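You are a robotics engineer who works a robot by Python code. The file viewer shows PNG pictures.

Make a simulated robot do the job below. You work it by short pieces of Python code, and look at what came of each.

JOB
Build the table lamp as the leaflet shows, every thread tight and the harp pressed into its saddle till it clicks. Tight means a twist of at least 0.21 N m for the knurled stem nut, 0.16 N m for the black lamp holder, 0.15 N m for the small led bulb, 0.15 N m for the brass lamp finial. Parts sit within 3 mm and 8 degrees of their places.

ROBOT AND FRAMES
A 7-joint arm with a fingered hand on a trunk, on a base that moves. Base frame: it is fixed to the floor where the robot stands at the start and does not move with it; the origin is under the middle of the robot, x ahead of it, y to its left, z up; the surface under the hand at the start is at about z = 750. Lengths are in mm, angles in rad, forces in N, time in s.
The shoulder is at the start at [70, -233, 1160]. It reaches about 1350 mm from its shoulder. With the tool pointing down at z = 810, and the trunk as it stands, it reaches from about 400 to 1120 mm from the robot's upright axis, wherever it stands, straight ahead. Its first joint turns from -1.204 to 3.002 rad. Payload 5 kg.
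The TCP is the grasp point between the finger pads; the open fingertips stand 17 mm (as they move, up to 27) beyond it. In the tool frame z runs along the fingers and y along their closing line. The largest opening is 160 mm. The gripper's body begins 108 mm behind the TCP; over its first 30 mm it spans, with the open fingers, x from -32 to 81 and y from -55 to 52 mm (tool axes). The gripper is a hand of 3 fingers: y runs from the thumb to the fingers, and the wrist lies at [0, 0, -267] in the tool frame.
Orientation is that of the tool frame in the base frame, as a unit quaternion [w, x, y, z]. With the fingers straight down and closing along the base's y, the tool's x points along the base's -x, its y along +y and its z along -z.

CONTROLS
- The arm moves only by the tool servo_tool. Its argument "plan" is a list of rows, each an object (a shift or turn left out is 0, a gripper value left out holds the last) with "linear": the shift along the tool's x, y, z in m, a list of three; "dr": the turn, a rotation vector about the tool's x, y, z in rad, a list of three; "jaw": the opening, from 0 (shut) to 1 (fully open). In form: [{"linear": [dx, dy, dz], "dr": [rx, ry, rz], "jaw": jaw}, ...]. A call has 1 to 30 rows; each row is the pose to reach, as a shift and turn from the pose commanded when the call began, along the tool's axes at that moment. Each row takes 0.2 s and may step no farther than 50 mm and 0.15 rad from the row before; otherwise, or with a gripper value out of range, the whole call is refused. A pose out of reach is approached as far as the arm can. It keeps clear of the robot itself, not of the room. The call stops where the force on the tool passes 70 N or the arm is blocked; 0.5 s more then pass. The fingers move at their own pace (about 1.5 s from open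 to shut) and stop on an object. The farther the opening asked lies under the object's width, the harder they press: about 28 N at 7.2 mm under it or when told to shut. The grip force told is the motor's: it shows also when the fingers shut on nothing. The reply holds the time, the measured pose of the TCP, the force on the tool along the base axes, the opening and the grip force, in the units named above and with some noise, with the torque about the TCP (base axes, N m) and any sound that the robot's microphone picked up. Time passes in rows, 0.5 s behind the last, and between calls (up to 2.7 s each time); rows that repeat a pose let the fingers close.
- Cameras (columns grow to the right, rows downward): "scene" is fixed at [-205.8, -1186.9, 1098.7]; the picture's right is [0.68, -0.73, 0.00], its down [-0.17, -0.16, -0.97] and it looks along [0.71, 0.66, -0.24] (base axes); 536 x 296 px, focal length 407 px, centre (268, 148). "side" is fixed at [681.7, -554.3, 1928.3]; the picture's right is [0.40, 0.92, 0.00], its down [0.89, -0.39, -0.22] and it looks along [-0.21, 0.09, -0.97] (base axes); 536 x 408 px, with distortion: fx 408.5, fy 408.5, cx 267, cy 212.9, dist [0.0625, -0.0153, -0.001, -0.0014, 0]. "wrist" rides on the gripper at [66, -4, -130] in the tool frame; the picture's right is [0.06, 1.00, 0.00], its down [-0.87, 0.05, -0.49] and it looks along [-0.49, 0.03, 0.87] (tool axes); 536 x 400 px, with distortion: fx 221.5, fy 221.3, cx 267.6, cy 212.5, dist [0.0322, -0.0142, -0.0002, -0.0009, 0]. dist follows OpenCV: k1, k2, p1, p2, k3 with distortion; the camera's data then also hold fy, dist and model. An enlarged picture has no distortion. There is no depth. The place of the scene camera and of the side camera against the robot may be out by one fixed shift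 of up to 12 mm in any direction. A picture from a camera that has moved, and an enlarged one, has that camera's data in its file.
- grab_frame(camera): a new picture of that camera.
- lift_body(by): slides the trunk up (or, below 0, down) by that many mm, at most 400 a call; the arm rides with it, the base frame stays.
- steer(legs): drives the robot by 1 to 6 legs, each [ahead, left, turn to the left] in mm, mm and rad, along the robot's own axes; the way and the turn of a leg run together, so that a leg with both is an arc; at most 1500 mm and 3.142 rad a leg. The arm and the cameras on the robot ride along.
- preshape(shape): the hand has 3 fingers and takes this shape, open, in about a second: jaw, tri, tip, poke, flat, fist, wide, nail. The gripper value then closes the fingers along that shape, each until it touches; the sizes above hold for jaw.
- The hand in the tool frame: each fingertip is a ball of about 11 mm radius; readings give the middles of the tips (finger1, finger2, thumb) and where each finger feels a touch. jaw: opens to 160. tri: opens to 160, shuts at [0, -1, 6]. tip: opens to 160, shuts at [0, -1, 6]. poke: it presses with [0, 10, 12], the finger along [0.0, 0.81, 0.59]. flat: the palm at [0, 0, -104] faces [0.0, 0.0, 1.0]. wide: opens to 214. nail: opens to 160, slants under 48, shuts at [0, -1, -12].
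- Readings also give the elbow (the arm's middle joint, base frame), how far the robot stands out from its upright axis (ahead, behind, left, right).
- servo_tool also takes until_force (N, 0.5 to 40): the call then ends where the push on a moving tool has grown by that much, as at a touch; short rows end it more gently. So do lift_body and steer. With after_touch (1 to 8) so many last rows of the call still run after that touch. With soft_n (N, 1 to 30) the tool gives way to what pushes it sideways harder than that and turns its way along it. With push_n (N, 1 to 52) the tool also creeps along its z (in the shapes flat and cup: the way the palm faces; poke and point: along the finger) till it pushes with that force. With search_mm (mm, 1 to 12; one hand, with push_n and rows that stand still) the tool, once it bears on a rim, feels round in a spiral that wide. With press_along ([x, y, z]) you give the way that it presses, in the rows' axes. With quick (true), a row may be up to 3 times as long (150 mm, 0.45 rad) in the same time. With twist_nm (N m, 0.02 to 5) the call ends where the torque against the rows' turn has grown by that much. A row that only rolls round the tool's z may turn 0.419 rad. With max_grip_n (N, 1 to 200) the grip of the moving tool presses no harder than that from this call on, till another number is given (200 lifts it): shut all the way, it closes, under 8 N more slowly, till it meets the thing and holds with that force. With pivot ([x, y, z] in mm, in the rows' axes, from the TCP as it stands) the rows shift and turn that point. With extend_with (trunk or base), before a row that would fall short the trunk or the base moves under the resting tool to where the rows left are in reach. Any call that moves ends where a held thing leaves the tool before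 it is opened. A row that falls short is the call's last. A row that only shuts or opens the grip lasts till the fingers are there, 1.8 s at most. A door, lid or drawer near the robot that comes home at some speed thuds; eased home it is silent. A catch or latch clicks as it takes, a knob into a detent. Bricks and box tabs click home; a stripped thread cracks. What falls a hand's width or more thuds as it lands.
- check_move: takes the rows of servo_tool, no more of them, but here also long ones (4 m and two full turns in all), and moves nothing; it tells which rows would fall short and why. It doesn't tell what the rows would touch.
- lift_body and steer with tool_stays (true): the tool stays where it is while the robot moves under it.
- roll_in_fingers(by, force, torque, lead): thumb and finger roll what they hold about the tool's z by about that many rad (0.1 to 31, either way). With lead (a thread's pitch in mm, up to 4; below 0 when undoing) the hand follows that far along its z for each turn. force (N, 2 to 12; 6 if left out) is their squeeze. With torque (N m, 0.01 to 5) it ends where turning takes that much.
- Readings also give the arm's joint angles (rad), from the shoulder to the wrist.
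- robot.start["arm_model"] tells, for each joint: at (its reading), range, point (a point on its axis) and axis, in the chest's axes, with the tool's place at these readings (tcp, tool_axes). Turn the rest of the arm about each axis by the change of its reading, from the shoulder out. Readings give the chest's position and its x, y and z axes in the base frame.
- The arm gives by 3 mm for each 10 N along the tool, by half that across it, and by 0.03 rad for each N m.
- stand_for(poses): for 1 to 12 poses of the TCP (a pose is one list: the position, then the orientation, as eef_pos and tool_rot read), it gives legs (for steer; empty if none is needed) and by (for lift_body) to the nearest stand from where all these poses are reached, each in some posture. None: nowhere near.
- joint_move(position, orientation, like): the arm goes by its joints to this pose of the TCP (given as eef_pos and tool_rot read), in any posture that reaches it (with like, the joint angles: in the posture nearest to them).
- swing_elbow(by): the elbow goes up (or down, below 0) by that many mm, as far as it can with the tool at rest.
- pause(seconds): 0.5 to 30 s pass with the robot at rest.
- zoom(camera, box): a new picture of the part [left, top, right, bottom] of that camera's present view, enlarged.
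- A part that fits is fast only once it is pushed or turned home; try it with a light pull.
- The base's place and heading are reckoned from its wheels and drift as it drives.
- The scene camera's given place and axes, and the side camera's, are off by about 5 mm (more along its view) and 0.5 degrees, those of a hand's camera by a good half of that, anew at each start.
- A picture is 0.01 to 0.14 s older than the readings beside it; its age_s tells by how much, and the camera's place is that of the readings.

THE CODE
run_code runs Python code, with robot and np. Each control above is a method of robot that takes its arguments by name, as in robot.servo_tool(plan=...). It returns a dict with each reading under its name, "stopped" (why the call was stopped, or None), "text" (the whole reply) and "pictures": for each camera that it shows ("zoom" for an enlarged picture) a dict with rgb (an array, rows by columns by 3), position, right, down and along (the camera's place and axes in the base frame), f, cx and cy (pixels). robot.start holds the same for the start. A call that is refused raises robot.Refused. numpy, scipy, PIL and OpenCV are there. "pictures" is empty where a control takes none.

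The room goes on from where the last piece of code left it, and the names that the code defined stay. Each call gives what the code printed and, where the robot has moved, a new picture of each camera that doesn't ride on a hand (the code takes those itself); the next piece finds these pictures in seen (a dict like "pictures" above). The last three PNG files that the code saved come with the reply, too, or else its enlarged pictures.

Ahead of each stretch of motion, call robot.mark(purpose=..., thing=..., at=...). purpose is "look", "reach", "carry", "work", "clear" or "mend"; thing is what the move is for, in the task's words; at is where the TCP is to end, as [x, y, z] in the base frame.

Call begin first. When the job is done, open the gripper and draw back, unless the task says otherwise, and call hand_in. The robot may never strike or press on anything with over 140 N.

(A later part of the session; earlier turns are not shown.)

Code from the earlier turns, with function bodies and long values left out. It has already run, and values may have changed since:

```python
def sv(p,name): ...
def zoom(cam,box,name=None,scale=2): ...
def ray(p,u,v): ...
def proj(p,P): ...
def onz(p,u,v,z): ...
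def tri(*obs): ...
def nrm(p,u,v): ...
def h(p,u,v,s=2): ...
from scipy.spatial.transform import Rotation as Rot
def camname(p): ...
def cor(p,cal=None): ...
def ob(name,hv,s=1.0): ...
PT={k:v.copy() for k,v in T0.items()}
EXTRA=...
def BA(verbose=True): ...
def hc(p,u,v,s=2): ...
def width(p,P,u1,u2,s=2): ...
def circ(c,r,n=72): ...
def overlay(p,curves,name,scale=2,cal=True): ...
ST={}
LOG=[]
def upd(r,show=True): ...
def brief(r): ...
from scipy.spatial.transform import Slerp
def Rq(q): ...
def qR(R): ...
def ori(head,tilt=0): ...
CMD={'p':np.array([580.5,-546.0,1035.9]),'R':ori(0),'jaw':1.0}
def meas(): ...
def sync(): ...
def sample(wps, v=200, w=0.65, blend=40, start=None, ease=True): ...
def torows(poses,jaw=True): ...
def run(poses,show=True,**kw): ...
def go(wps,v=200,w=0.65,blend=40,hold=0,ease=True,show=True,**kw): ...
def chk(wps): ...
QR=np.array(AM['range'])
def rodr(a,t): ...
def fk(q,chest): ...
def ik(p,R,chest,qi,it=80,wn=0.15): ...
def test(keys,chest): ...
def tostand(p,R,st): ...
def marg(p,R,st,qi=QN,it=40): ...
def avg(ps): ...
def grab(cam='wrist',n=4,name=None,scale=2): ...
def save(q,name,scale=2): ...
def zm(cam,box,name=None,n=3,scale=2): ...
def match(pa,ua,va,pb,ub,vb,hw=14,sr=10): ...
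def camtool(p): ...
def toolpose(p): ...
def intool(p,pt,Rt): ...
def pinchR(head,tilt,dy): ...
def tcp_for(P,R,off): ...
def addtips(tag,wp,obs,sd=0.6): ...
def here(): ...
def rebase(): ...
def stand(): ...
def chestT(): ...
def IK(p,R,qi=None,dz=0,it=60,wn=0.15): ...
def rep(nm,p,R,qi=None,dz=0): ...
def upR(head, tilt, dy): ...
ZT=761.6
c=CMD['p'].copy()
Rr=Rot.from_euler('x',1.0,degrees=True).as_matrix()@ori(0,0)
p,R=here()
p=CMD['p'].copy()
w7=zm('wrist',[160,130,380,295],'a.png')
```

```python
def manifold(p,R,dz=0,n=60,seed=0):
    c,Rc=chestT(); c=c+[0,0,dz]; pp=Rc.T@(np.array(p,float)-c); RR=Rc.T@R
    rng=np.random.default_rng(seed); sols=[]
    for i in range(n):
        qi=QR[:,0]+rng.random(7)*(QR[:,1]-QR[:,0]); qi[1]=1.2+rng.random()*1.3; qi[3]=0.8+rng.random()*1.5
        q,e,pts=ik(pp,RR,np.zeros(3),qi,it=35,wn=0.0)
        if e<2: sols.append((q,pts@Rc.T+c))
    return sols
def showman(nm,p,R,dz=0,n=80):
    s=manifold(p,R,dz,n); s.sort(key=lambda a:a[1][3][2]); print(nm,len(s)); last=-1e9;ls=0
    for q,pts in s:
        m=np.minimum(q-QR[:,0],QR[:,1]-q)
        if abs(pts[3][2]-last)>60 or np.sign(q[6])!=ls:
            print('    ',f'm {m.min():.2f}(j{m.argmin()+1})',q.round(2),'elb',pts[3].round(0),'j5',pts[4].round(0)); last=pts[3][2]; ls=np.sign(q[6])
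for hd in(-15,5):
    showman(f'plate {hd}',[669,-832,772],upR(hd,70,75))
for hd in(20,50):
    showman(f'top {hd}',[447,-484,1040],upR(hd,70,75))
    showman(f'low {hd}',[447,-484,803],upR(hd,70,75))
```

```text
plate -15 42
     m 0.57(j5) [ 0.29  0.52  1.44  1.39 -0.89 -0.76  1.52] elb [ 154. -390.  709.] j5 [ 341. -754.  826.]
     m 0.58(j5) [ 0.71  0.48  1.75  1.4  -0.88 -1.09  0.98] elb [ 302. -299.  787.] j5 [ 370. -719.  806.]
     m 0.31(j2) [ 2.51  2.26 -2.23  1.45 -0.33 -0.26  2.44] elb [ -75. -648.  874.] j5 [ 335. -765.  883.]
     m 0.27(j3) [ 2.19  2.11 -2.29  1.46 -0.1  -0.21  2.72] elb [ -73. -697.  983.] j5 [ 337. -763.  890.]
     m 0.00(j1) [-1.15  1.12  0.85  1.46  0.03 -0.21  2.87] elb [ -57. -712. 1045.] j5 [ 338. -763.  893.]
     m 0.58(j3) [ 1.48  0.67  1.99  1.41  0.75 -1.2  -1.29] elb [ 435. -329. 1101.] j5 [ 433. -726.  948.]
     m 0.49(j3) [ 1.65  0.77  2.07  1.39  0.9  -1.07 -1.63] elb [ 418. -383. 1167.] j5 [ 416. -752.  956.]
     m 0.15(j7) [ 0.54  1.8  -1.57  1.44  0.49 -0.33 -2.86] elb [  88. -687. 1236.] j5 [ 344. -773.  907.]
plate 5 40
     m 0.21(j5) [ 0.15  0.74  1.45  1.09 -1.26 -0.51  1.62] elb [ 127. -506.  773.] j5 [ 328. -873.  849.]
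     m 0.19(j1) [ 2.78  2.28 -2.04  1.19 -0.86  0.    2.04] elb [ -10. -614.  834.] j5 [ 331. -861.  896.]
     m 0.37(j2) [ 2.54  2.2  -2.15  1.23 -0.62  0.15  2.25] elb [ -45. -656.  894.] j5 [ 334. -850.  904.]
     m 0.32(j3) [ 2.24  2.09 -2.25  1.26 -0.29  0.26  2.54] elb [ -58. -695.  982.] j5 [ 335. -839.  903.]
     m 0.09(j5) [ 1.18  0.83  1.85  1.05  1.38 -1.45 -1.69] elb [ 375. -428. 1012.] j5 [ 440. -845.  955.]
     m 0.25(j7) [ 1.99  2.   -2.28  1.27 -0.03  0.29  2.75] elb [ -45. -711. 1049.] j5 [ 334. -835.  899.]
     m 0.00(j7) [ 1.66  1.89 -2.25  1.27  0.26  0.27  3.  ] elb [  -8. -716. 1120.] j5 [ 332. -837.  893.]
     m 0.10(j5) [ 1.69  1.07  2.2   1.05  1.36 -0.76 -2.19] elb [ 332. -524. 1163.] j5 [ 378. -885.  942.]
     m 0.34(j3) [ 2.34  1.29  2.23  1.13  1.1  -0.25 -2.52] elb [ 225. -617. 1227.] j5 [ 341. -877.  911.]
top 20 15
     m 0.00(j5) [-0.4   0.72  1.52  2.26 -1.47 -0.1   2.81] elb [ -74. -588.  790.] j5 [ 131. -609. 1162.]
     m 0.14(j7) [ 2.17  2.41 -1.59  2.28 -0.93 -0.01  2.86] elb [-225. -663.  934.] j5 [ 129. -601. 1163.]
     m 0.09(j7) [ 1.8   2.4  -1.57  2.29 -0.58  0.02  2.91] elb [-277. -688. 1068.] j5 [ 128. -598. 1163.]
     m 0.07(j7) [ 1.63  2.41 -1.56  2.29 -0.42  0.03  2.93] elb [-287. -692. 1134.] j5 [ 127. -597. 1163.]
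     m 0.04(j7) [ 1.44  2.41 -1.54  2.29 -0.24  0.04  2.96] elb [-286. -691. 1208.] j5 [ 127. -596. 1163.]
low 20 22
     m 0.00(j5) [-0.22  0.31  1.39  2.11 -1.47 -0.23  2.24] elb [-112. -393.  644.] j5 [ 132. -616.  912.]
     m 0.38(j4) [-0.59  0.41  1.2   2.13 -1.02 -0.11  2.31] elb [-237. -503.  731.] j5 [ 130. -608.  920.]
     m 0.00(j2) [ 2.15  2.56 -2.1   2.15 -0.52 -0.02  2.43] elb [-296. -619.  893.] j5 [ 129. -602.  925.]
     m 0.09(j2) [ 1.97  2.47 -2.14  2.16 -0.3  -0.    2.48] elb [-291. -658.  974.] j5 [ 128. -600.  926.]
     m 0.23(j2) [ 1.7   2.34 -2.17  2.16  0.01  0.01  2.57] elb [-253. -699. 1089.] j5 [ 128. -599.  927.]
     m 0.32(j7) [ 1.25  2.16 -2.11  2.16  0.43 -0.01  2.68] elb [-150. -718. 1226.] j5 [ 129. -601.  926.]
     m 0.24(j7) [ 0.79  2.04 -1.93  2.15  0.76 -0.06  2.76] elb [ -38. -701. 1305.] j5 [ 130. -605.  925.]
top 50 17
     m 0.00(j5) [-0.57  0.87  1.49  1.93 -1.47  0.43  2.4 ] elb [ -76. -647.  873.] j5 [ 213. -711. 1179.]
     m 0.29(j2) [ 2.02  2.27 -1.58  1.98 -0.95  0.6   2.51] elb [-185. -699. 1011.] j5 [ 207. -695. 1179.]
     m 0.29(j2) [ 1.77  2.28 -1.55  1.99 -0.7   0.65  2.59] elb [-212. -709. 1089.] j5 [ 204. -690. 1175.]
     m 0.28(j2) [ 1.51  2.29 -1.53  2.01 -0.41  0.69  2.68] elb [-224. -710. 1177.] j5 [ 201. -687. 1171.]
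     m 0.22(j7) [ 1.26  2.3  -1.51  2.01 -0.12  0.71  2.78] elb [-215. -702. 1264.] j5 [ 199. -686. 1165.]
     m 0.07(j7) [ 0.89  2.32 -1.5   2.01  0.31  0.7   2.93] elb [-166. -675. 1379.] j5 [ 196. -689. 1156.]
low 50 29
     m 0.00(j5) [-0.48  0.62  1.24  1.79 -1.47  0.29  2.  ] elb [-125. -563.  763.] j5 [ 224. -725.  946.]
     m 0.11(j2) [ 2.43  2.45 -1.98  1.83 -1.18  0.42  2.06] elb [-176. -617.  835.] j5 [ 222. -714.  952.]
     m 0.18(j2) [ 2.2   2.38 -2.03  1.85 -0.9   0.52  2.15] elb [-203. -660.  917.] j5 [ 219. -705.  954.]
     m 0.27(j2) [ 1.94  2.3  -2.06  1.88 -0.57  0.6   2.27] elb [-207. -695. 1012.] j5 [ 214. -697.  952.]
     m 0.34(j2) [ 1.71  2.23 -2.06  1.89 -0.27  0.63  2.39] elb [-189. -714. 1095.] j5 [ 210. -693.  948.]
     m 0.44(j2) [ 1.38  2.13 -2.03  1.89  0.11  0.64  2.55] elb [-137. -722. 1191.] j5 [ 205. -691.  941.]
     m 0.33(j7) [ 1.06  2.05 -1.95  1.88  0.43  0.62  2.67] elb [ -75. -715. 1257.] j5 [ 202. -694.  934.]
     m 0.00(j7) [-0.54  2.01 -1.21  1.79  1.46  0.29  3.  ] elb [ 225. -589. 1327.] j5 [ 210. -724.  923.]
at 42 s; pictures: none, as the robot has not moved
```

```python
def Rz(a): return Rot.from_euler('z',a,degrees=True).as_matrix()
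def sm(t,a,b):
    u=np.clip((t-a)/(b-a),0,1); return 0.5*u+0.5*u*u*(3-2*u)
# obstacle model: list of (name, points, radius)
def seg(a,b,n=12): return np.linspace(np.array(a,float),np.array(b,float),n)
def obstacles():
    O={}
    a,b=PT['lfTR'],np.array([722,-302,1025.]); c=np.array([738,-738,765.]); d=c+(b-a)
    O['leaflet']=(np.concatenate([seg(a+(c-a)*u,b+(d-b)*u,30) for u in np.linspace(0,1,20)]),3)
    e=PT['lf1']; f=PT['lf2']
    for u in(0.18,0.82):
        lo=e+(f-e)*u; hi=(a+(b-a)*u)*0.8+(c+(d-c)*u)*0.2; O['strut%.1f'%u]=(seg(lo,hi,20),3)
    O['bulb']=(PT['bulbc'][None],23)
    for k,r_,hh in(('holder',18,37),('sleeve',21,31),('finial',12.5,36),('ballM',22,34),('blue',24,23),('cap',17,16),('ballL',28,47),('red',24,24),('green',24,24),('nut',15,12),('ballS',16,24)):
        if k not in GONE: O[k]=(np.concatenate([circ([PT[k][0],PT[k][1],z],r_,16) for z in(PT[k][2],PT[k][2]-hh/2)]),1)
    if 'bulb' in GONE: O.pop('bulb')
    O['stem']=(seg(PT['stem0'],PT['stem1'],30),5)
    O['rail']=(seg([690,-1025,807],[950,-100,807],100),3)
    if 'shade' not in GONE: O['shade']=(np.concatenate([circ([735,-135,z],r_,40) for z,r_ in((885,66),(825,80),(765,95))]),2)
    if 'harp' not in GONE:
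        hub=PT['harp_tip']+np.array([0.27,0.96,0])*24
        O['hub']=(hub[None],12.5)
        O['harpw']=(np.concatenate([seg(PT[k],PT[k]-np.array([0.27,0.96,-0.08])*105,15) for k in('harp_l1','harp_l2')]),2.5)
    return O
GONE=set()
def handpts(gap=66):
    P=[];y=gap/2+11.3
    for x,s,r_ in((15,1,11.5),(-15,1,11.5),(0,-1,13)):
        J=[(x,s*y,5.5),(x,s*(y+14),-16),(x,s*(y+22),-48),(x,s*32,-106)]
        for a,b in zip(J[:-1],J[1:]): P+=[(*q,r_+(1.5 if a[2]<0 else -0.5)) for q in seg(a,b,4)]
    for x in(-15,15):
        for yy in np.linspace(-38,35,5):
            for z in(-121,-135,-150): P.append((x,yy,z,17))
    P+=[(-41,0,-127,9),(-41,0,-136,9),(68,-4,-132,17),(50,-4,-135,12),(0,0,-185,38),(0,0,-210,38),(0,0,-240,36),(0,0,-267,38)]
    return np.array(P)
def clear(p,R,q=None,pts=None,gap=66,skip=(),top=3):
    Hh=handpts(gap); W=Hh[:,:3]@R.T+p; rad=Hh[:,3]
    if pts is not None:
        arm=np.concatenate([seg(pts[5],pts[4],3),seg(pts[4],pts[3],10)]); W=np.concatenate([W,arm]); rad=np.r_[rad,40,45,50,np.full(10,54)]
    out=[]
    for k,(Q,r_) in obstacles().items():
        if k in skip: continue
        D=np.linalg.norm(W[:,None]-Q[None],axis=2)-rad[:,None]-r_; out.append((round(float(D.min())),k))
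    n=W@np.array([0.964,-0.265,0]); out.append((round(float((NW-n-rad).min())),'wall'))
    m=n>415; out.append((round(float((W[m,2]-rad[m]-ZT).min())),'table'))
    return sorted(out)[:top]
NW=960
def simpath(ps,every=2,gap=66,skip=(),dz=0):
    q=np.array(ST['joint angles'])
    for i,(p,R,j) in enumerate(ps):
        q,e,pts=IK(p,R,q,dz=dz,it=20,wn=0.1); m=np.minimum(q-QR[:,0],QR[:,1]-q)
        if i%every==0 or i==len(ps)-1: print(i,p.round(0),f'e{e:.0f} m{m.min():.2f} j{m.argmin()+1}',q.round(1),pts[3].round(0),clear(p,R,q,pts,gap if j is None else j*160,skip))
    return q
F=onz(*hc(w7,541,353),PT['foot'][2]); print(F,ST['joint angles'])
ROLL=180-np.degrees(np.arctan2(15,77.5))
Ru=ori(5,68)@Rz(ROLL); PU=np.array([-7.5,-0.8,5.5])
tg=tcp_for([F[0],F[1],ZT+11.3],Ru,PU); print(tg,clear(tg,Ru,*IK(tg,Ru,[2.2,2.1,-2.25,1.26,-0.3,0.26,2.54])[::2],top=8))
p0=CMD['p'].copy()
def bez(P,t):
    P=[np.array(a,float) for a in P]
    while len(P)>1: P=[a*(1-t)+b*t for a,b in zip(P[:-1],P[1:])]
    return P[0]
N=30
path=[(bez([p0,p0+[-10,-15,150],[560,-890,960],tg+[-15,-5,70]],t),ori(5*t,68*sm(t,0.05,0.85))@Rz(ROLL*sm(t,0.1,1)),None) for t in np.arange(1,N+1)/N]
print(max(np.linalg.norm(Rot.from_matrix(a[1].T@b[1]).as_rotvec()) for a,b in zip(path[:-1],path[1:])))
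simpath(path,3)
print(robot.check_move(plan=torows(path,False))['text'])
```

```text
[ 670.37433732 -830.04497127  776.47935741] [-0.946, 2.035, -0.379, 0.771, -0.361, 1.044, 0.546]
[ 668.04306697 -829.60674687  781.92846266] [(-2, 'table'), (1, 'harpw'), (18, 'hub'), (25, 'holder'), (33, 'rail'), (36, 'finial'), (55, 'sleeve'), (56, 'bulb')]
0.14704491625785313
0 [ 668. -835.  792.] e0 m0.21 j1 [-0.9  2.  -0.4  0.8 -0.4  1.1  0.5] [ 308. -534. 1270.] [(12, 'table'), (19, 'finial'), (20, 'harpw')]
3 [ 661. -841.  831.] e0 m0.44 j1 [-0.7  2.  -0.5  0.9 -0.4  1.   0.5] [ 275. -552. 1313.] [(36, 'finial'), (36, 'leaflet'), (50, 'harpw')]
6 [ 651. -847.  863.] e0 m0.57 j2 [-0.4  2.  -0.6  1.  -0.5  0.8  0.6] [ 212. -593. 1341.] [(47, 'leaflet'), (66, 'finial'), (76, 'harpw')]
9 [ 640. -853.  887.] e0 m0.62 j2 [ 0.1  1.9 -0.8  1.1 -0.6  0.6  0.8] [ 131. -641. 1340.] [(58, 'leaflet'), (78, 'wall'), (87, 'harpw')]
12 [ 629. -858.  904.] e0 m0.61 j2 [ 0.5  2.  -1.1  1.2 -0.6  0.5  1.2] [  54. -678. 1322.] [(79, 'wall'), (80, 'leaflet'), (92, 'harpw')]
15 [ 620. -861.  914.] e0 m0.57 j2 [ 0.9  2.  -1.3  1.3 -0.4  0.4  1.5] [ -10. -701. 1292.] [(85, 'wall'), (87, 'hub'), (93, 'harpw')]
18 [ 614. -863.  915.] e0 m0.54 j2 [ 1.1  2.  -1.5  1.4 -0.3  0.3  1.9] [ -58. -716. 1248.] [(87, 'hub'), (93, 'harpw'), (93, 'wall')]
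21 [ 614. -861.  909.] e0 m0.51 j2 [ 1.4  2.1 -1.7  1.4 -0.2  0.3  2.2] [ -89. -723. 1194.] [(91, 'harpw'), (95, 'hub'), (99, 'table')]
24 [ 621. -855.  894.] e0 m0.50 j2 [ 1.6  2.1 -1.8  1.4 -0.2  0.3  2.4] [-102. -724. 1134.] [(86, 'harpw'), (94, 'table'), (96, 'wall')]
27 [ 637. -844.  872.] e0 m0.39 j7 [ 1.8  2.1 -1.9  1.4 -0.3  0.3  2.6] [ -93. -720. 1084.] [(76, 'harpw'), (80, 'leaflet'), (82, 'table')]
29 [ 653. -835.  852.] e0 m0.33 j7 [ 2.   2.1 -2.   1.4 -0.3  0.2  2.7] [ -79. -714. 1051.] [(63, 'leaflet'), (64, 'finial'), (64, 'rail')]
every row is in reach
fingertips at the last pose, as now bent (base frame): [[648.0, -838.0, 871.0], [638.0, -846.0, 843.0], [637.0, -814.0, 852.0]]
at 42 s; pictures: scene, side
```

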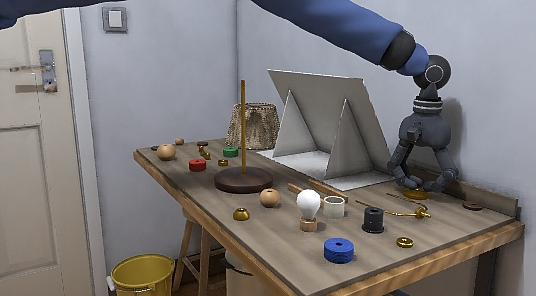

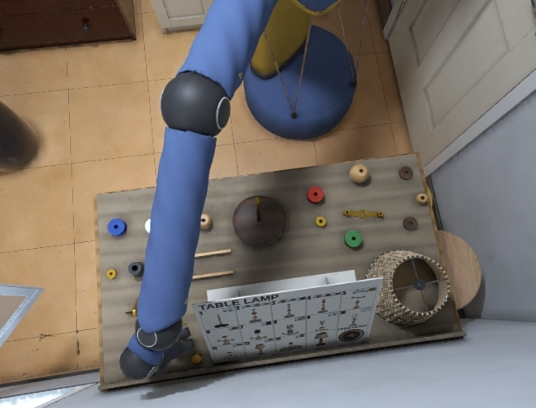

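```python
path=[(p,R,float(sm((i+1)/N,0.1,0.95))) for i,(p,R,_) in enumerate(path)]
q=simpath(path[14:],4)
robot.mark(purpose='mend',thing='brass foot plate',at=[float(a) for a in path[-1][0]])
r=run(path); print(ST['joint angles'],meas()[0]-path[-1][0])
```

```text
0 [ 622. -860.  911.] e0 m0.60 j2 [ 0.8  2.  -1.3  1.3 -0.5  0.4  1.4] [   5. -699. 1289.] [(80, 'wall'), (86, 'hub'), (91, 'harpw')]
4 [ 614. -863.  915.] e0 m0.54 j2 [ 1.2  2.  -1.5  1.4 -0.3  0.3  1.8] [ -62. -718. 1235.] [(74, 'hub'), (81, 'harpw'), (81, 'wall')]
8 [ 616. -859.  905.] e0 m0.50 j2 [ 1.5  2.1 -1.8  1.4 -0.2  0.3  2.2] [ -98. -725. 1161.] [(74, 'harpw'), (76, 'table'), (81, 'wall')]
12 [ 631. -848.  880.] e0 m0.47 j7 [ 1.8  2.1 -1.9  1.4 -0.3  0.3  2.5] [ -99. -721. 1088.] [(68, 'harpw'), (69, 'wall'), (70, 'leaflet')]
15 [ 653. -835.  852.] e0 m0.36 j7 [ 2.   2.1 -2.   1.4 -0.4  0.2  2.6] [ -80. -712. 1041.] [(42, 'leaflet'), (52, 'wall'), (53, 'rail')]
clock: 49.0 | eef_pos: [653.4, -834.3, 848.8] | tool_rot: [0.029, 0.821, 0.118, 0.558] | force: [0.0, 0.0, -0.3] | wrist_torque: [0.03, -0.01, -0.01] | finger_gap: 160.0 | gripper_force: 0.1 | fingertips: [[14.7, 90.5, 6.6], [-14.8, 90.8, 5.7], [-0.1, -92.2, 5.2]] | elbow: [-70.2, -720.9, 1130.4] | joints allow a turn about the tool's z of: [0.873, -6.283]
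[1.639, 2.005, -1.963, 1.388, -0.056, 0.257, 2.868] [ 0.35693303  0.30674687 -3.12846266]
at 49 s; pictures: scene, side
```

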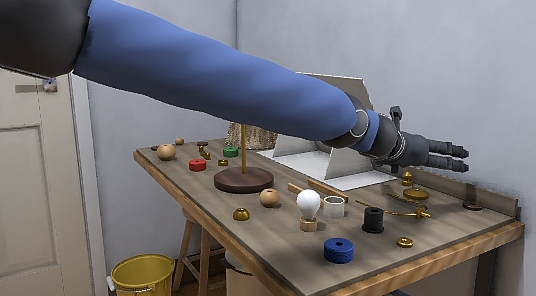

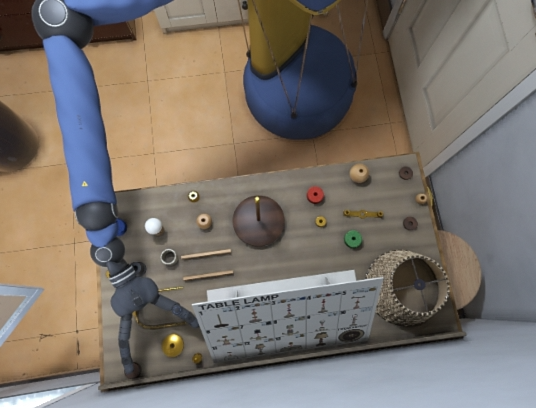

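```python
robot.mark(purpose='reach',thing='brass foot plate',at=[float(a) for a in tg])
r=upd(robot.preshape(shape='jaw'))
r=go([(tg+[-3,0,50],Ru,90),(tg+[0,0,22],Ru,67)],v=40,hold=2)
W5=grab(); w6=zm('wrist',[160,130,380,295],'a.png'); c6=zm('scene',[375,165,465,215],'b.png'); z6=zm('side',[110,285,220,368],'c.png')
p,R=here(); print(p, [(p+R@np.array(t)).round(1) for t in ST['fingertips']],ST['joint angles'])
```

```text
clock: 49.9 | eef_pos: [653.1, -834.4, 849.2] | tool_rot: [0.029, 0.821, 0.118, 0.558] | force: [0.2, 0.0, 0.7] | wrist_torque: [0.0, 0.02, 0.01] | finger_gap: 160.0 | gripper_force: 0.0 | fingertips: [[14.7, 90.5, 6.6], [-14.8, 90.8, 5.7], [-0.1, -92.2, 5.2]] | elbow: [-70.2, -720.9, 1130.4]
clock: 52.9 | eef_pos: [667.6, -828.0, 803.1] | tool_rot: [0.029, 0.821, 0.118, 0.558] | force: [-0.1, 0.3, -0.2] | mean force: [0.16, -0.2, 0.25] | wrist_torque: [0.01, 0.0, -0.03] | finger_gap: 66.1 | gripper_force: 0.1 | fingertips: [[15.5, 44.6, 5.6], [-15.2, 43.7, 6.1], [-0.1, -44.9, 5.3]] | elbow: [-43.8, -717.5, 1108.6] | joints allow a turn about the tool's z of: [1.047, -6.283]
  err [-0.4  1.6 -0.8] [-0.19  0.05  0.28]
[ 667.81112237 -828.40324848  802.06284411] [array([ 685.5, -867.7,  822.1]), array([ 675.2, -873.7,  793.8]), array([ 665.5, -784.4,  791.9])] [1.723, 1.963, -2.103, 1.34, 0.009, 0.253, 2.869]
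at 53 s; pictures: scene, side, a.png, b.png, c.png
```

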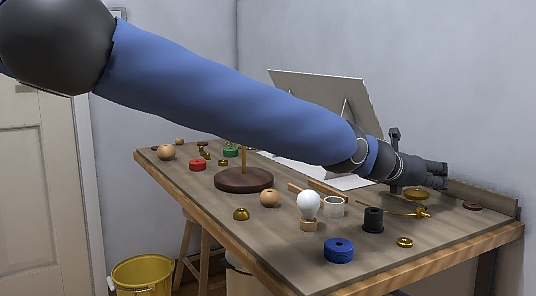

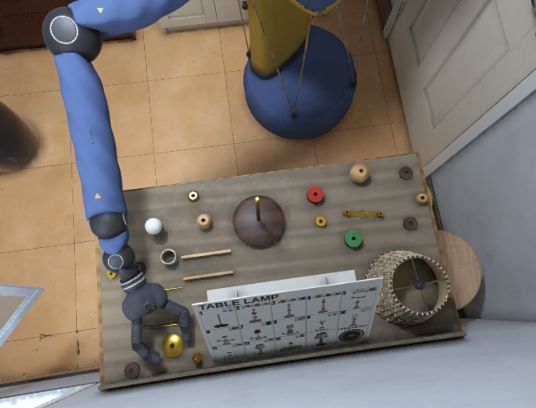

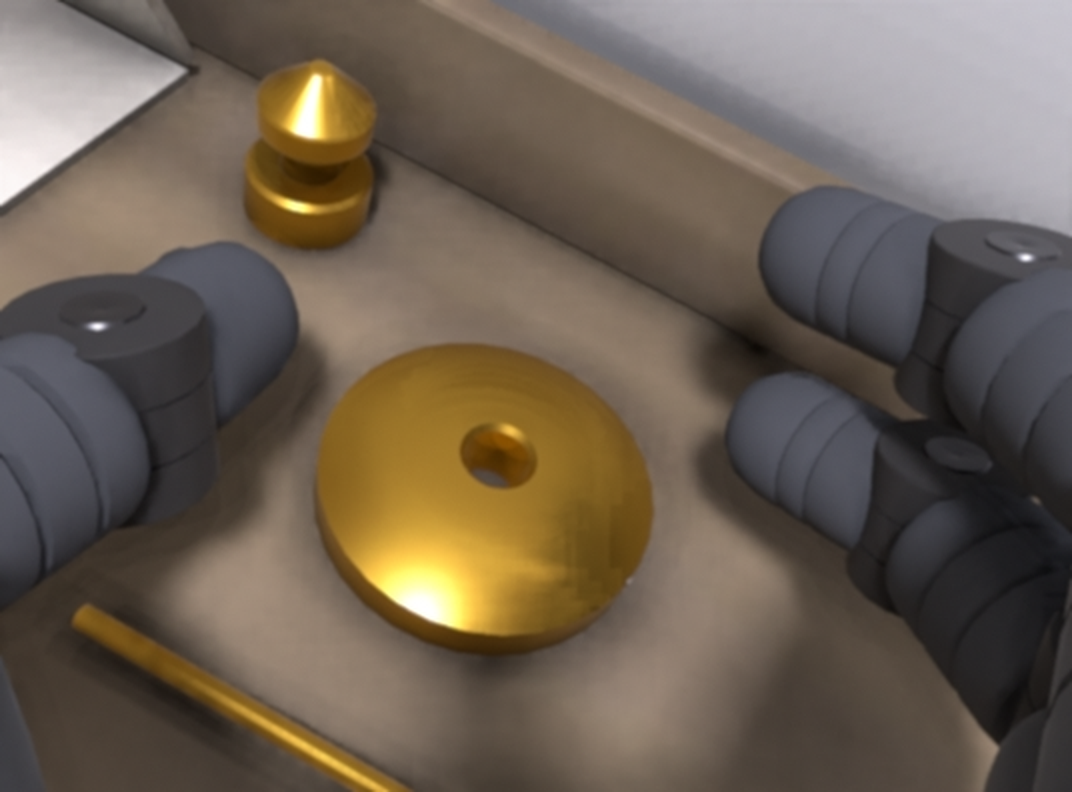

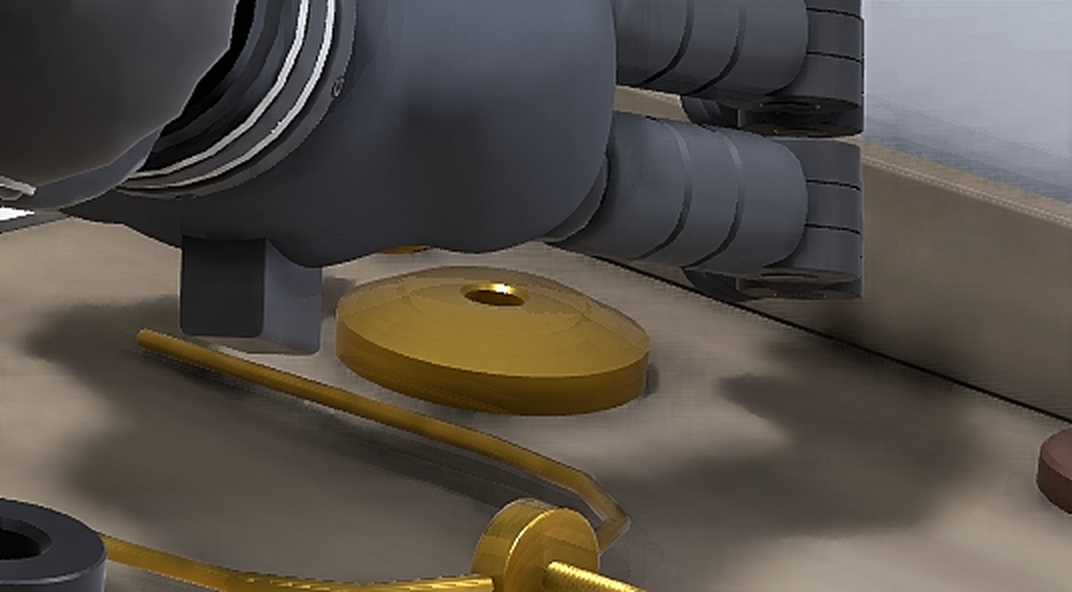

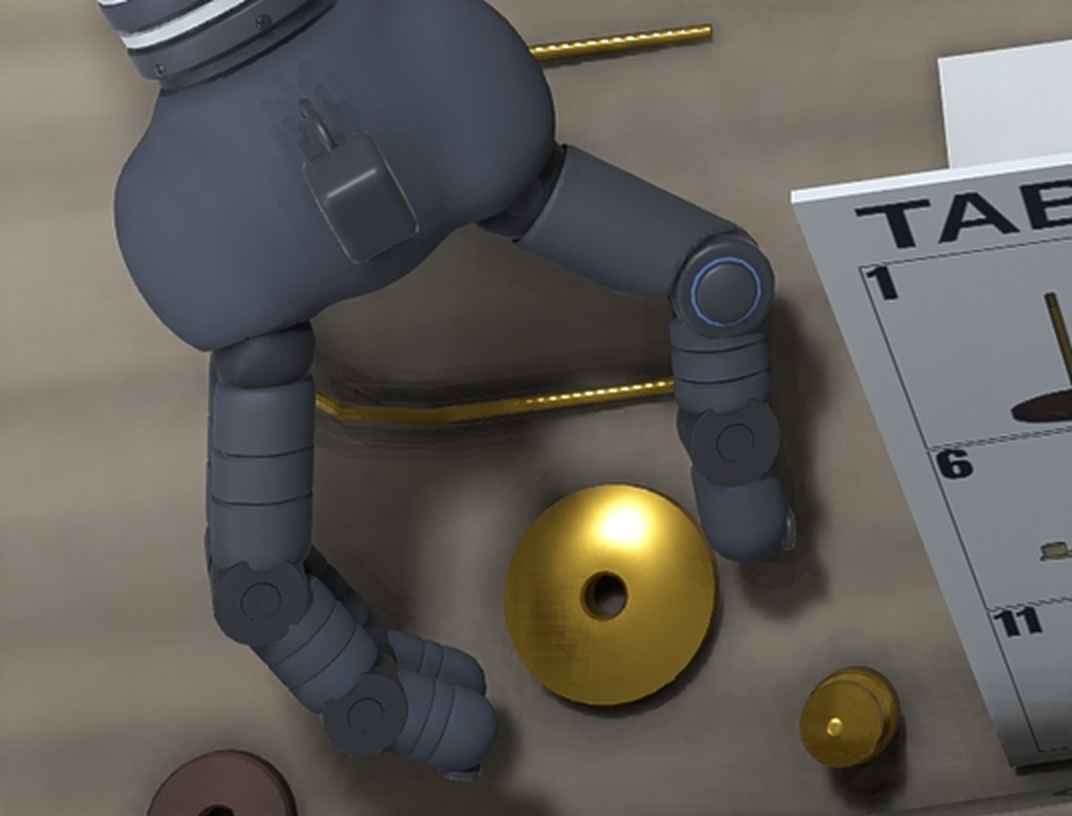

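```python
ob('foot2',h(w6,498,455),0.8); ob('foot2',h(c6,494,294),0.8); ob('foot2',h(z6,603,595),0.8)
ob('finial',h(w6,320,60)); ob('harp_l2',h(w6,80,617)); ob('finial',h(z6,835,727)); ob('harp_l1',h(z6,711,31))
addtips('d',W5,{0:[h(z6,461,727)],2:[h(z6,745,521)]})
EXTRA.append(lambda P:(P['foot2'][2]-P['foot'][2])/0.2)
BA(['foot','foot2','stem0','stem1'])
F=PT['foot2']; ft=np.array(ST['fingertips']); p,R=here()
a5=np.array([np.cos(np.radians(5)),np.sin(np.radians(5)),0])
dR=Rot.from_rotvec(a5*np.radians(1.9)).as_matrix()
Rg=dR@R; PU=(ft[1]+ft[2])/2
tg=tcp_for([F[0]-0.3,F[1],ZT+11.2],Rg,PU); print(tg,p,[(tg+Rg@t).round(1) for t in ft])
```

```text
side [-8.45  2.4  -2.17] [ 0.15  0.14 -0.11] sd [2.2 2.4 1.6] [0.12 0.12 0.08]
scene [ 0.13  6.25 -9.28] [-0.24 -0.48 -0.48] sd [1.7 2.5 1.3] [0.14 0.1  0.08]
wrist [-0.31  0.53 -8.51] [ 0.03  0.05 -0.13] sd [0.3 0.5 0.5] [0.12 0.07 0.09]
foot [ 668.4 -832.7  776.4] [0.5 0.2 0.4]
foot2 [ 669.  -830.4  776.3] [0.4 0.2 0.4]
stem0 [ 446.4 -484.8  790.2] [0.6 0.6 0.7]
stem1 [ 446.3 -484.8 1019. ] [0.6 0.6 0.7]
rms 0.49 [('finial', 'wrist', array([ 0.6, -2.2]))]
[ 666.24929333 -830.02062993  782.02382598] [ 667.81112237 -828.40324848  802.06284411] [array([ 684. , -870. ,  800.7]), array([ 673.6, -875.1,  772.2]), array([ 663.9, -785.7,  773.4])]
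at 53 s; pictures: none, as the robot has not moved
```

```python
def aim(tg,Rg=None,k=0.7):
    p,R=here(); e=p-CMD['p']
    Rc=None if Rg is None else (Rg@R.T)@CMD['R']
    return np.array(tg,float)-k*e,Rc
pc,Rc=aim(tg,Rg)
r=go([(pc+[0,0,7],Rc),(pc+[0,0,-3],Rc)],v=20,w=0.1,blend=3,ease=False,until_force=2.5)
w7=zm('wrist',[160,130,380,295],'a.png'); c7=zm('scene',[385,170,475,220],'b.png')
p,R=here(); print(p, [(p+R@np.array(t)).round(1) for t in ST['fingertips']])
```

```text
clock: 54.9 | eef_pos: [667.0, -832.4, 784.2] | tool_rot: [0.017, 0.821, 0.109, 0.56] | force: [0.9, -0.3, 0.3] | wrist_torque: [0.01, 0.04, 0.01] | finger_gap: 67.3 | gripper_force: 0.0 | fingertips: [[15.5, 44.6, 5.6], [-15.2, 43.7, 6.1], [0.5, -46.3, 4.7]] | elbow: [-53.9, -710.1, 1053.0] | joints allow a turn about the tool's z of: [1.047, -6.283] | stopped in row 6: the force on the tool changed by as much as was asked; the commanded pose now lies on the row's line, as far along as the tool got
  err [ 0.6 -1.5  3.9] [-0.35 -0.18  0.2 ]
[ 666.36579839 -831.53818085  783.20118212] [array([ 684. , -871.5,  801.9]), array([ 673.7, -876.6,  773.4]), array([ 663.5, -785.8,  775.1])]
at 55 s; pictures: scene, side, a.png, b.png
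```

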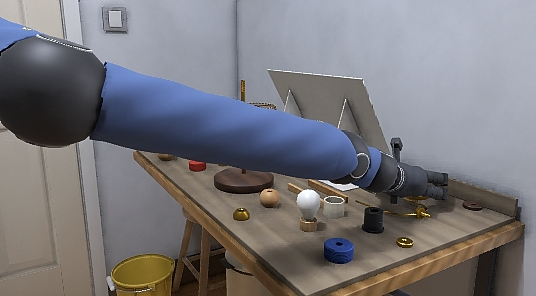

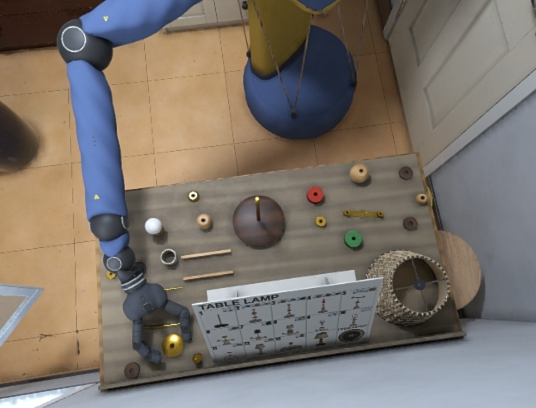

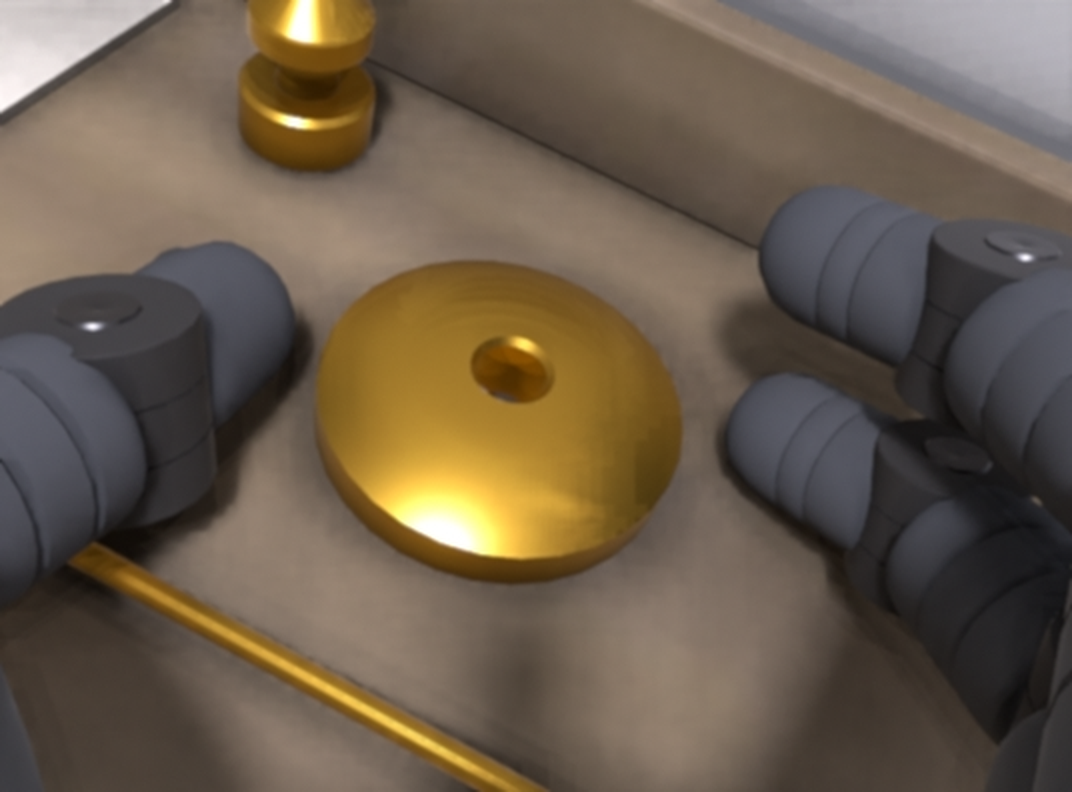

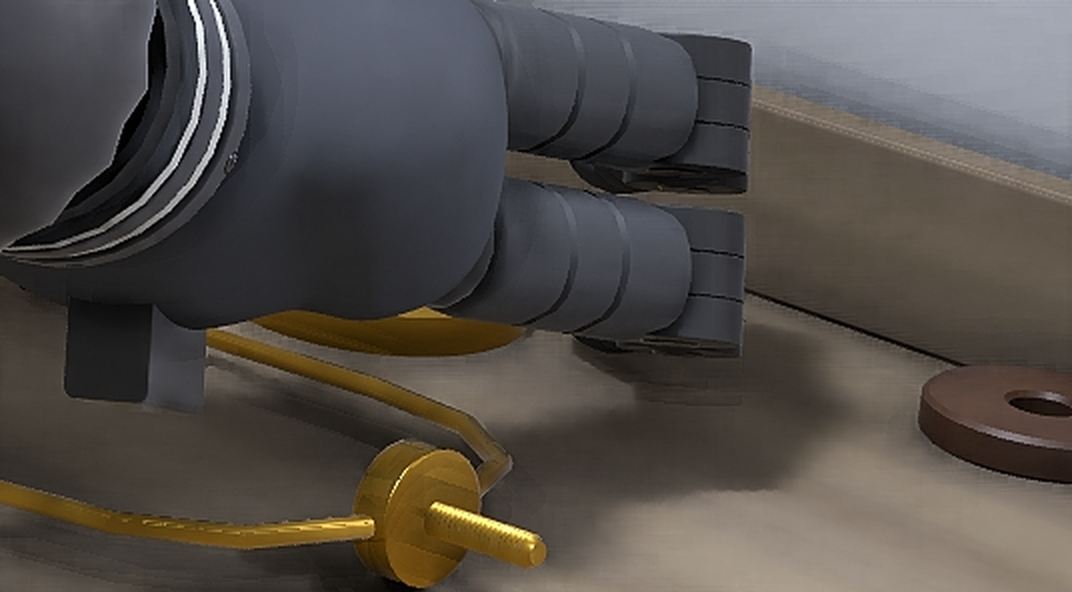

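```python
p=CMD['p']+[0,0.8,-2.0];R=CMD['R']
r=run([(p,R,60/160),(p,R,52/160)]+[(p,R,46/160)]*4,max_grip_n=25)
w7=zm('wrist',[160,130,380,295],'a.png')
p,R=here(); print(p, [(p+R@np.array(t)).round(1) for t in ST['fingertips']])
if 'touch' in ST: print([None if t is None else (R@(np.array(t)-np.array(f))).round(1) for t,f in zip(r.get('touch',[]),ST['fingertips'])])
```

```text
clock: 56.9 | eef_pos: [666.2, -830.9, 783.8] | tool_rot: [0.018, 0.821, 0.107, 0.56] | force: [-1.2, 0.3, 5.9] | mean force: [-1.37, -1.77, 8.13] | wrist_torque: [-0.03, -0.02, -0.06] | finger_gap: 46.1 | gripper_force: 11.4 | fingertips: [[16.0, 27.3, 4.8], [-13.4, 38.1, 6.6], [-0.7, -34.0, 4.4]] | touch: [-, [-16.1, 33.2, 12.1], [-7.4, -26.5, 7.6]] | elbow: [-56.2, -710.1, 1055.1] | joints allow a turn about the tool's z of: [1.047, -6.283]
[ 665.60772069 -830.01543355  782.67946326] [array([ 679.9, -853.1,  799.6]), array([ 673. , -869.2,  773.5]), array([ 664.1, -796.5,  775.4])]
[None, array([ 3.4,  4.8, -5.2]), array([ 1.8, -8.3, -6.2])]
at 57 s; pictures: scene, side, a.png
```

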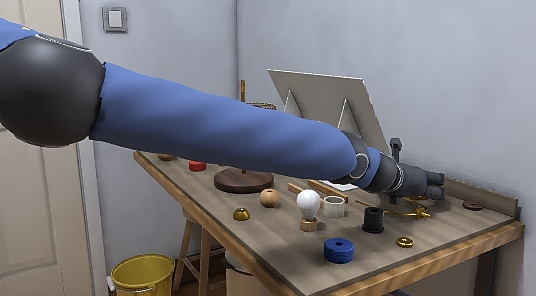

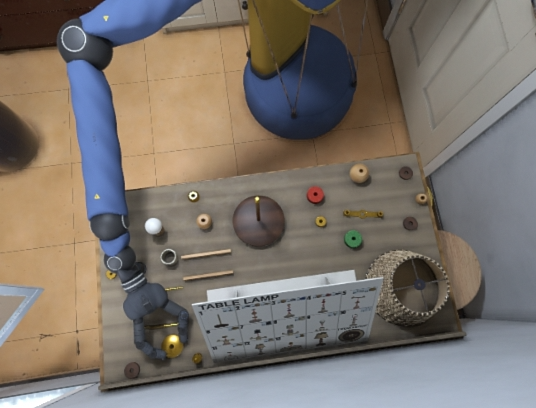

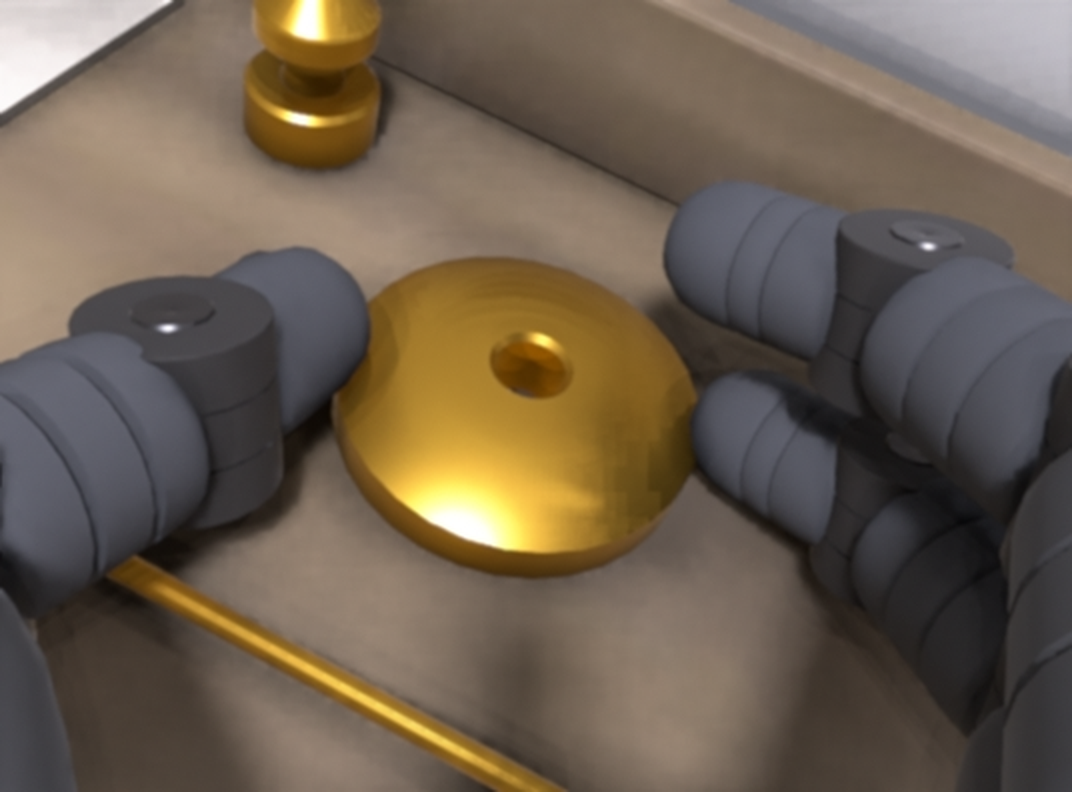

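```python
def rot_about(p,R,P,dR): return P+dR@(p-P),dR@R
ph,Rh=here(); Pf=ph+Rh@np.array(ST['fingertips'][1])+(CMD['p']-ph)
l5=np.array([-a5[1],a5[0],0])
dR=Rot.from_rotvec(-l5*np.radians(2.0)).as_matrix()@Rot.from_rotvec(-a5*np.radians(2.6)).as_matrix()
p1,R1=rot_about(CMD['p'],CMD['R'],Pf,dR)
print(np.degrees(np.arccos(-R1[2,2])),p1-CMD['p'],clear(p1,R1,gap=48,top=4))
p0,R0=CMD['p'].copy(),CMD['R']
Rm=Slerp([0,1],Rot.from_matrix([R0,R1]))(0.5).as_matrix()
r=run([(p0,R0,58/160),(p0,R0,58/160),((p0+p1)/2,Rm,58/160),(p1,R1,58/160),(p1,R1,58/160),(p1,R1,52/160)]+[(p1,R1,45/160)]*4,max_grip_n=25)
def contacts():
    p,R=here(); print(p.round(1), [(p+R@np.array(t)).round(1) for t in ST['fingertips']])
    print([None if t is None else (R@(np.array(t)-np.array(f))).round(1) for t,f in zip(LOG[-1].get('touch',[]),ST['fingertips'])])
w7=zm('wrist',[160,130,380,295],'a.png'); c7=zm('scene',[385,170,475,220],'b.png'); contacts()
```

```text
70.14086615678895 [-0.28485097  0.35007494 -1.95271673] [(-3, 'table'), (-1, 'harpw'), (13, 'hub'), (15, 'holder')]
clock: 60.9 | eef_pos: [666.0, -830.1, 780.9] | tool_rot: [0.035, 0.809, 0.115, 0.576] | force: [-0.2, -0.8, 4.8] | mean force: [-0.12, 0.73, 4.89] | wrist_torque: [0.08, -0.01, 0.03] | finger_gap: 46.6 | gripper_force: 6.6 | fingertips: [[14.9, 30.2, 6.0], [-14.8, 39.3, 6.9], [-0.2, -34.8, 4.9]] | touch: [-, [-15.9, 30.7, 9.2], [-5.4, -27.9, 9.3]] | elbow: [-61.4, -708.9, 1046.9] | joints allow a turn about the tool's z of: [1.047, -6.283]
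[ 665.2 -829.6  780.2] [array([ 679.9, -855.1,  797.6]), array([ 672.8, -870.6,  771.6]), array([ 664.6, -795.5,  771.8])]
[None, array([ 0.6,  8.3, -3.4]), array([ 3.5, -7.5, -5. ])]
at 61 s; pictures: scene, side, a.png, b.png
```

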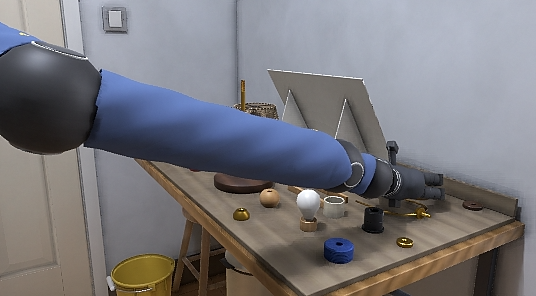

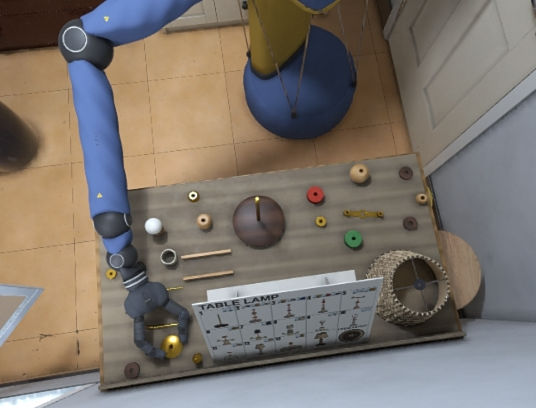

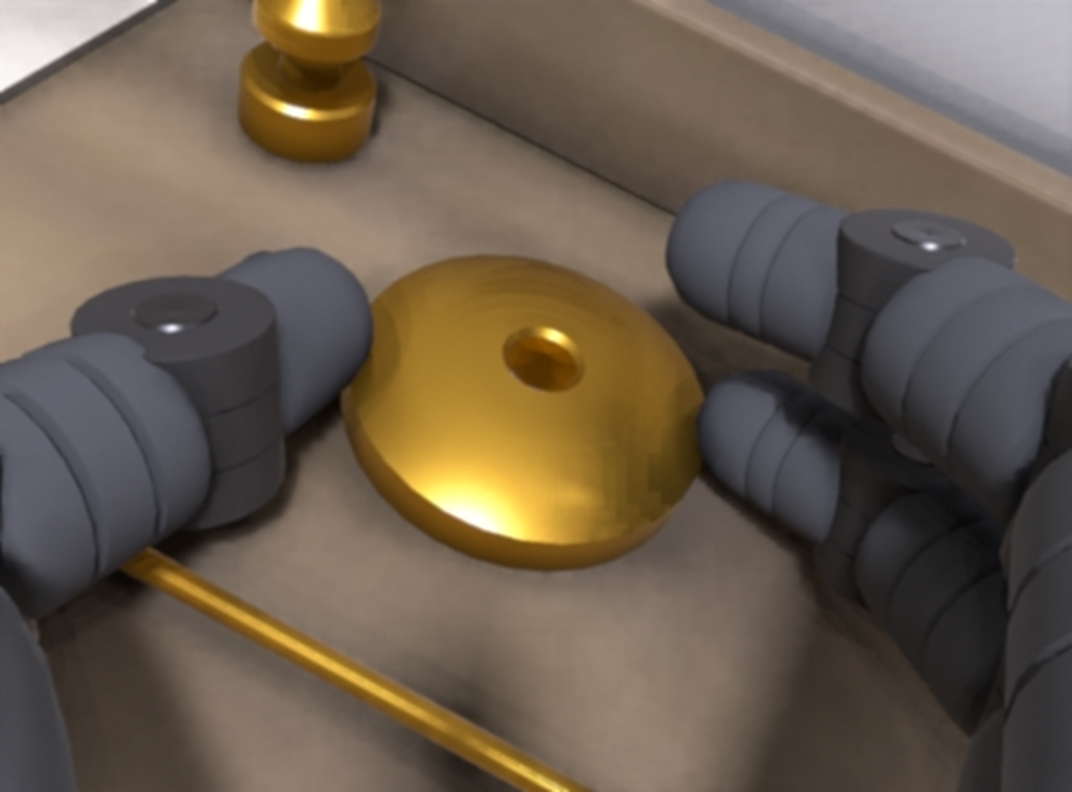

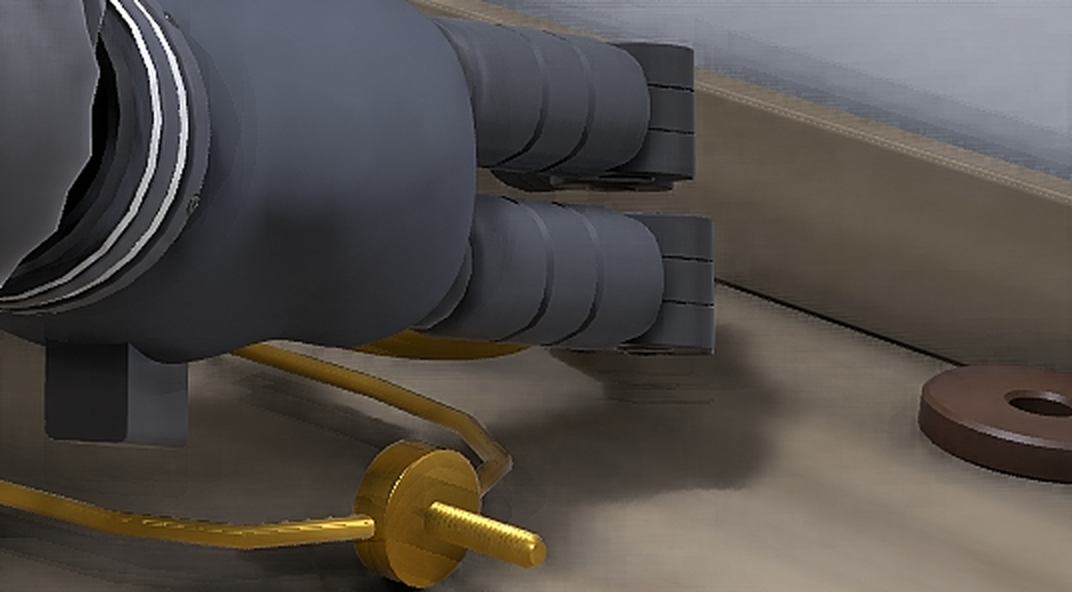

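```python
robot.mark(purpose='carry',thing='brass foot plate',at=[447,-484,1045])
p=CMD['p'].copy();R=CMD['R']
ps=[(p,R,41/160)]*2
ps+=sample([(p+[0,0,22],)],v=30,start=ps[-1]); ps+=[ps[-1]]*3
r=run(ps)
w7=zm('wrist',[160,130,380,295],'a.png'); c7=zm('scene',[385,165,475,215],'b.png'); contacts()
```

```text
clock: 62.8 | eef_pos: [666.1, -830.0, 795.2] | tool_rot: [0.036, 0.81, 0.116, 0.574] | force: [0.8, 0.9, -0.3] | wrist_torque: [0.0, -0.01, 0.0] | finger_gap: 40.4 | gripper_force: 0.1 | fingertips: [[15.2, 31.9, 5.7], [-15.3, 31.4, 6.5], [-0.3, -31.6, 4.9]] | elbow: [-60.9, -707.5, 1054.0] | joints allow a turn about the tool's z of: [1.047, -6.283] | stopped in row 7: the held thing left the tool; the commanded pose is now the measured one
[ 665.4 -829.9  794.6] [array([ 680.1, -857. ,  812.8]), array([ 671.2, -863.4,  784.3]), array([ 665.3, -798.9,  786.6])]
[]
at 63 s; pictures: scene, side, a.png, b.png
```

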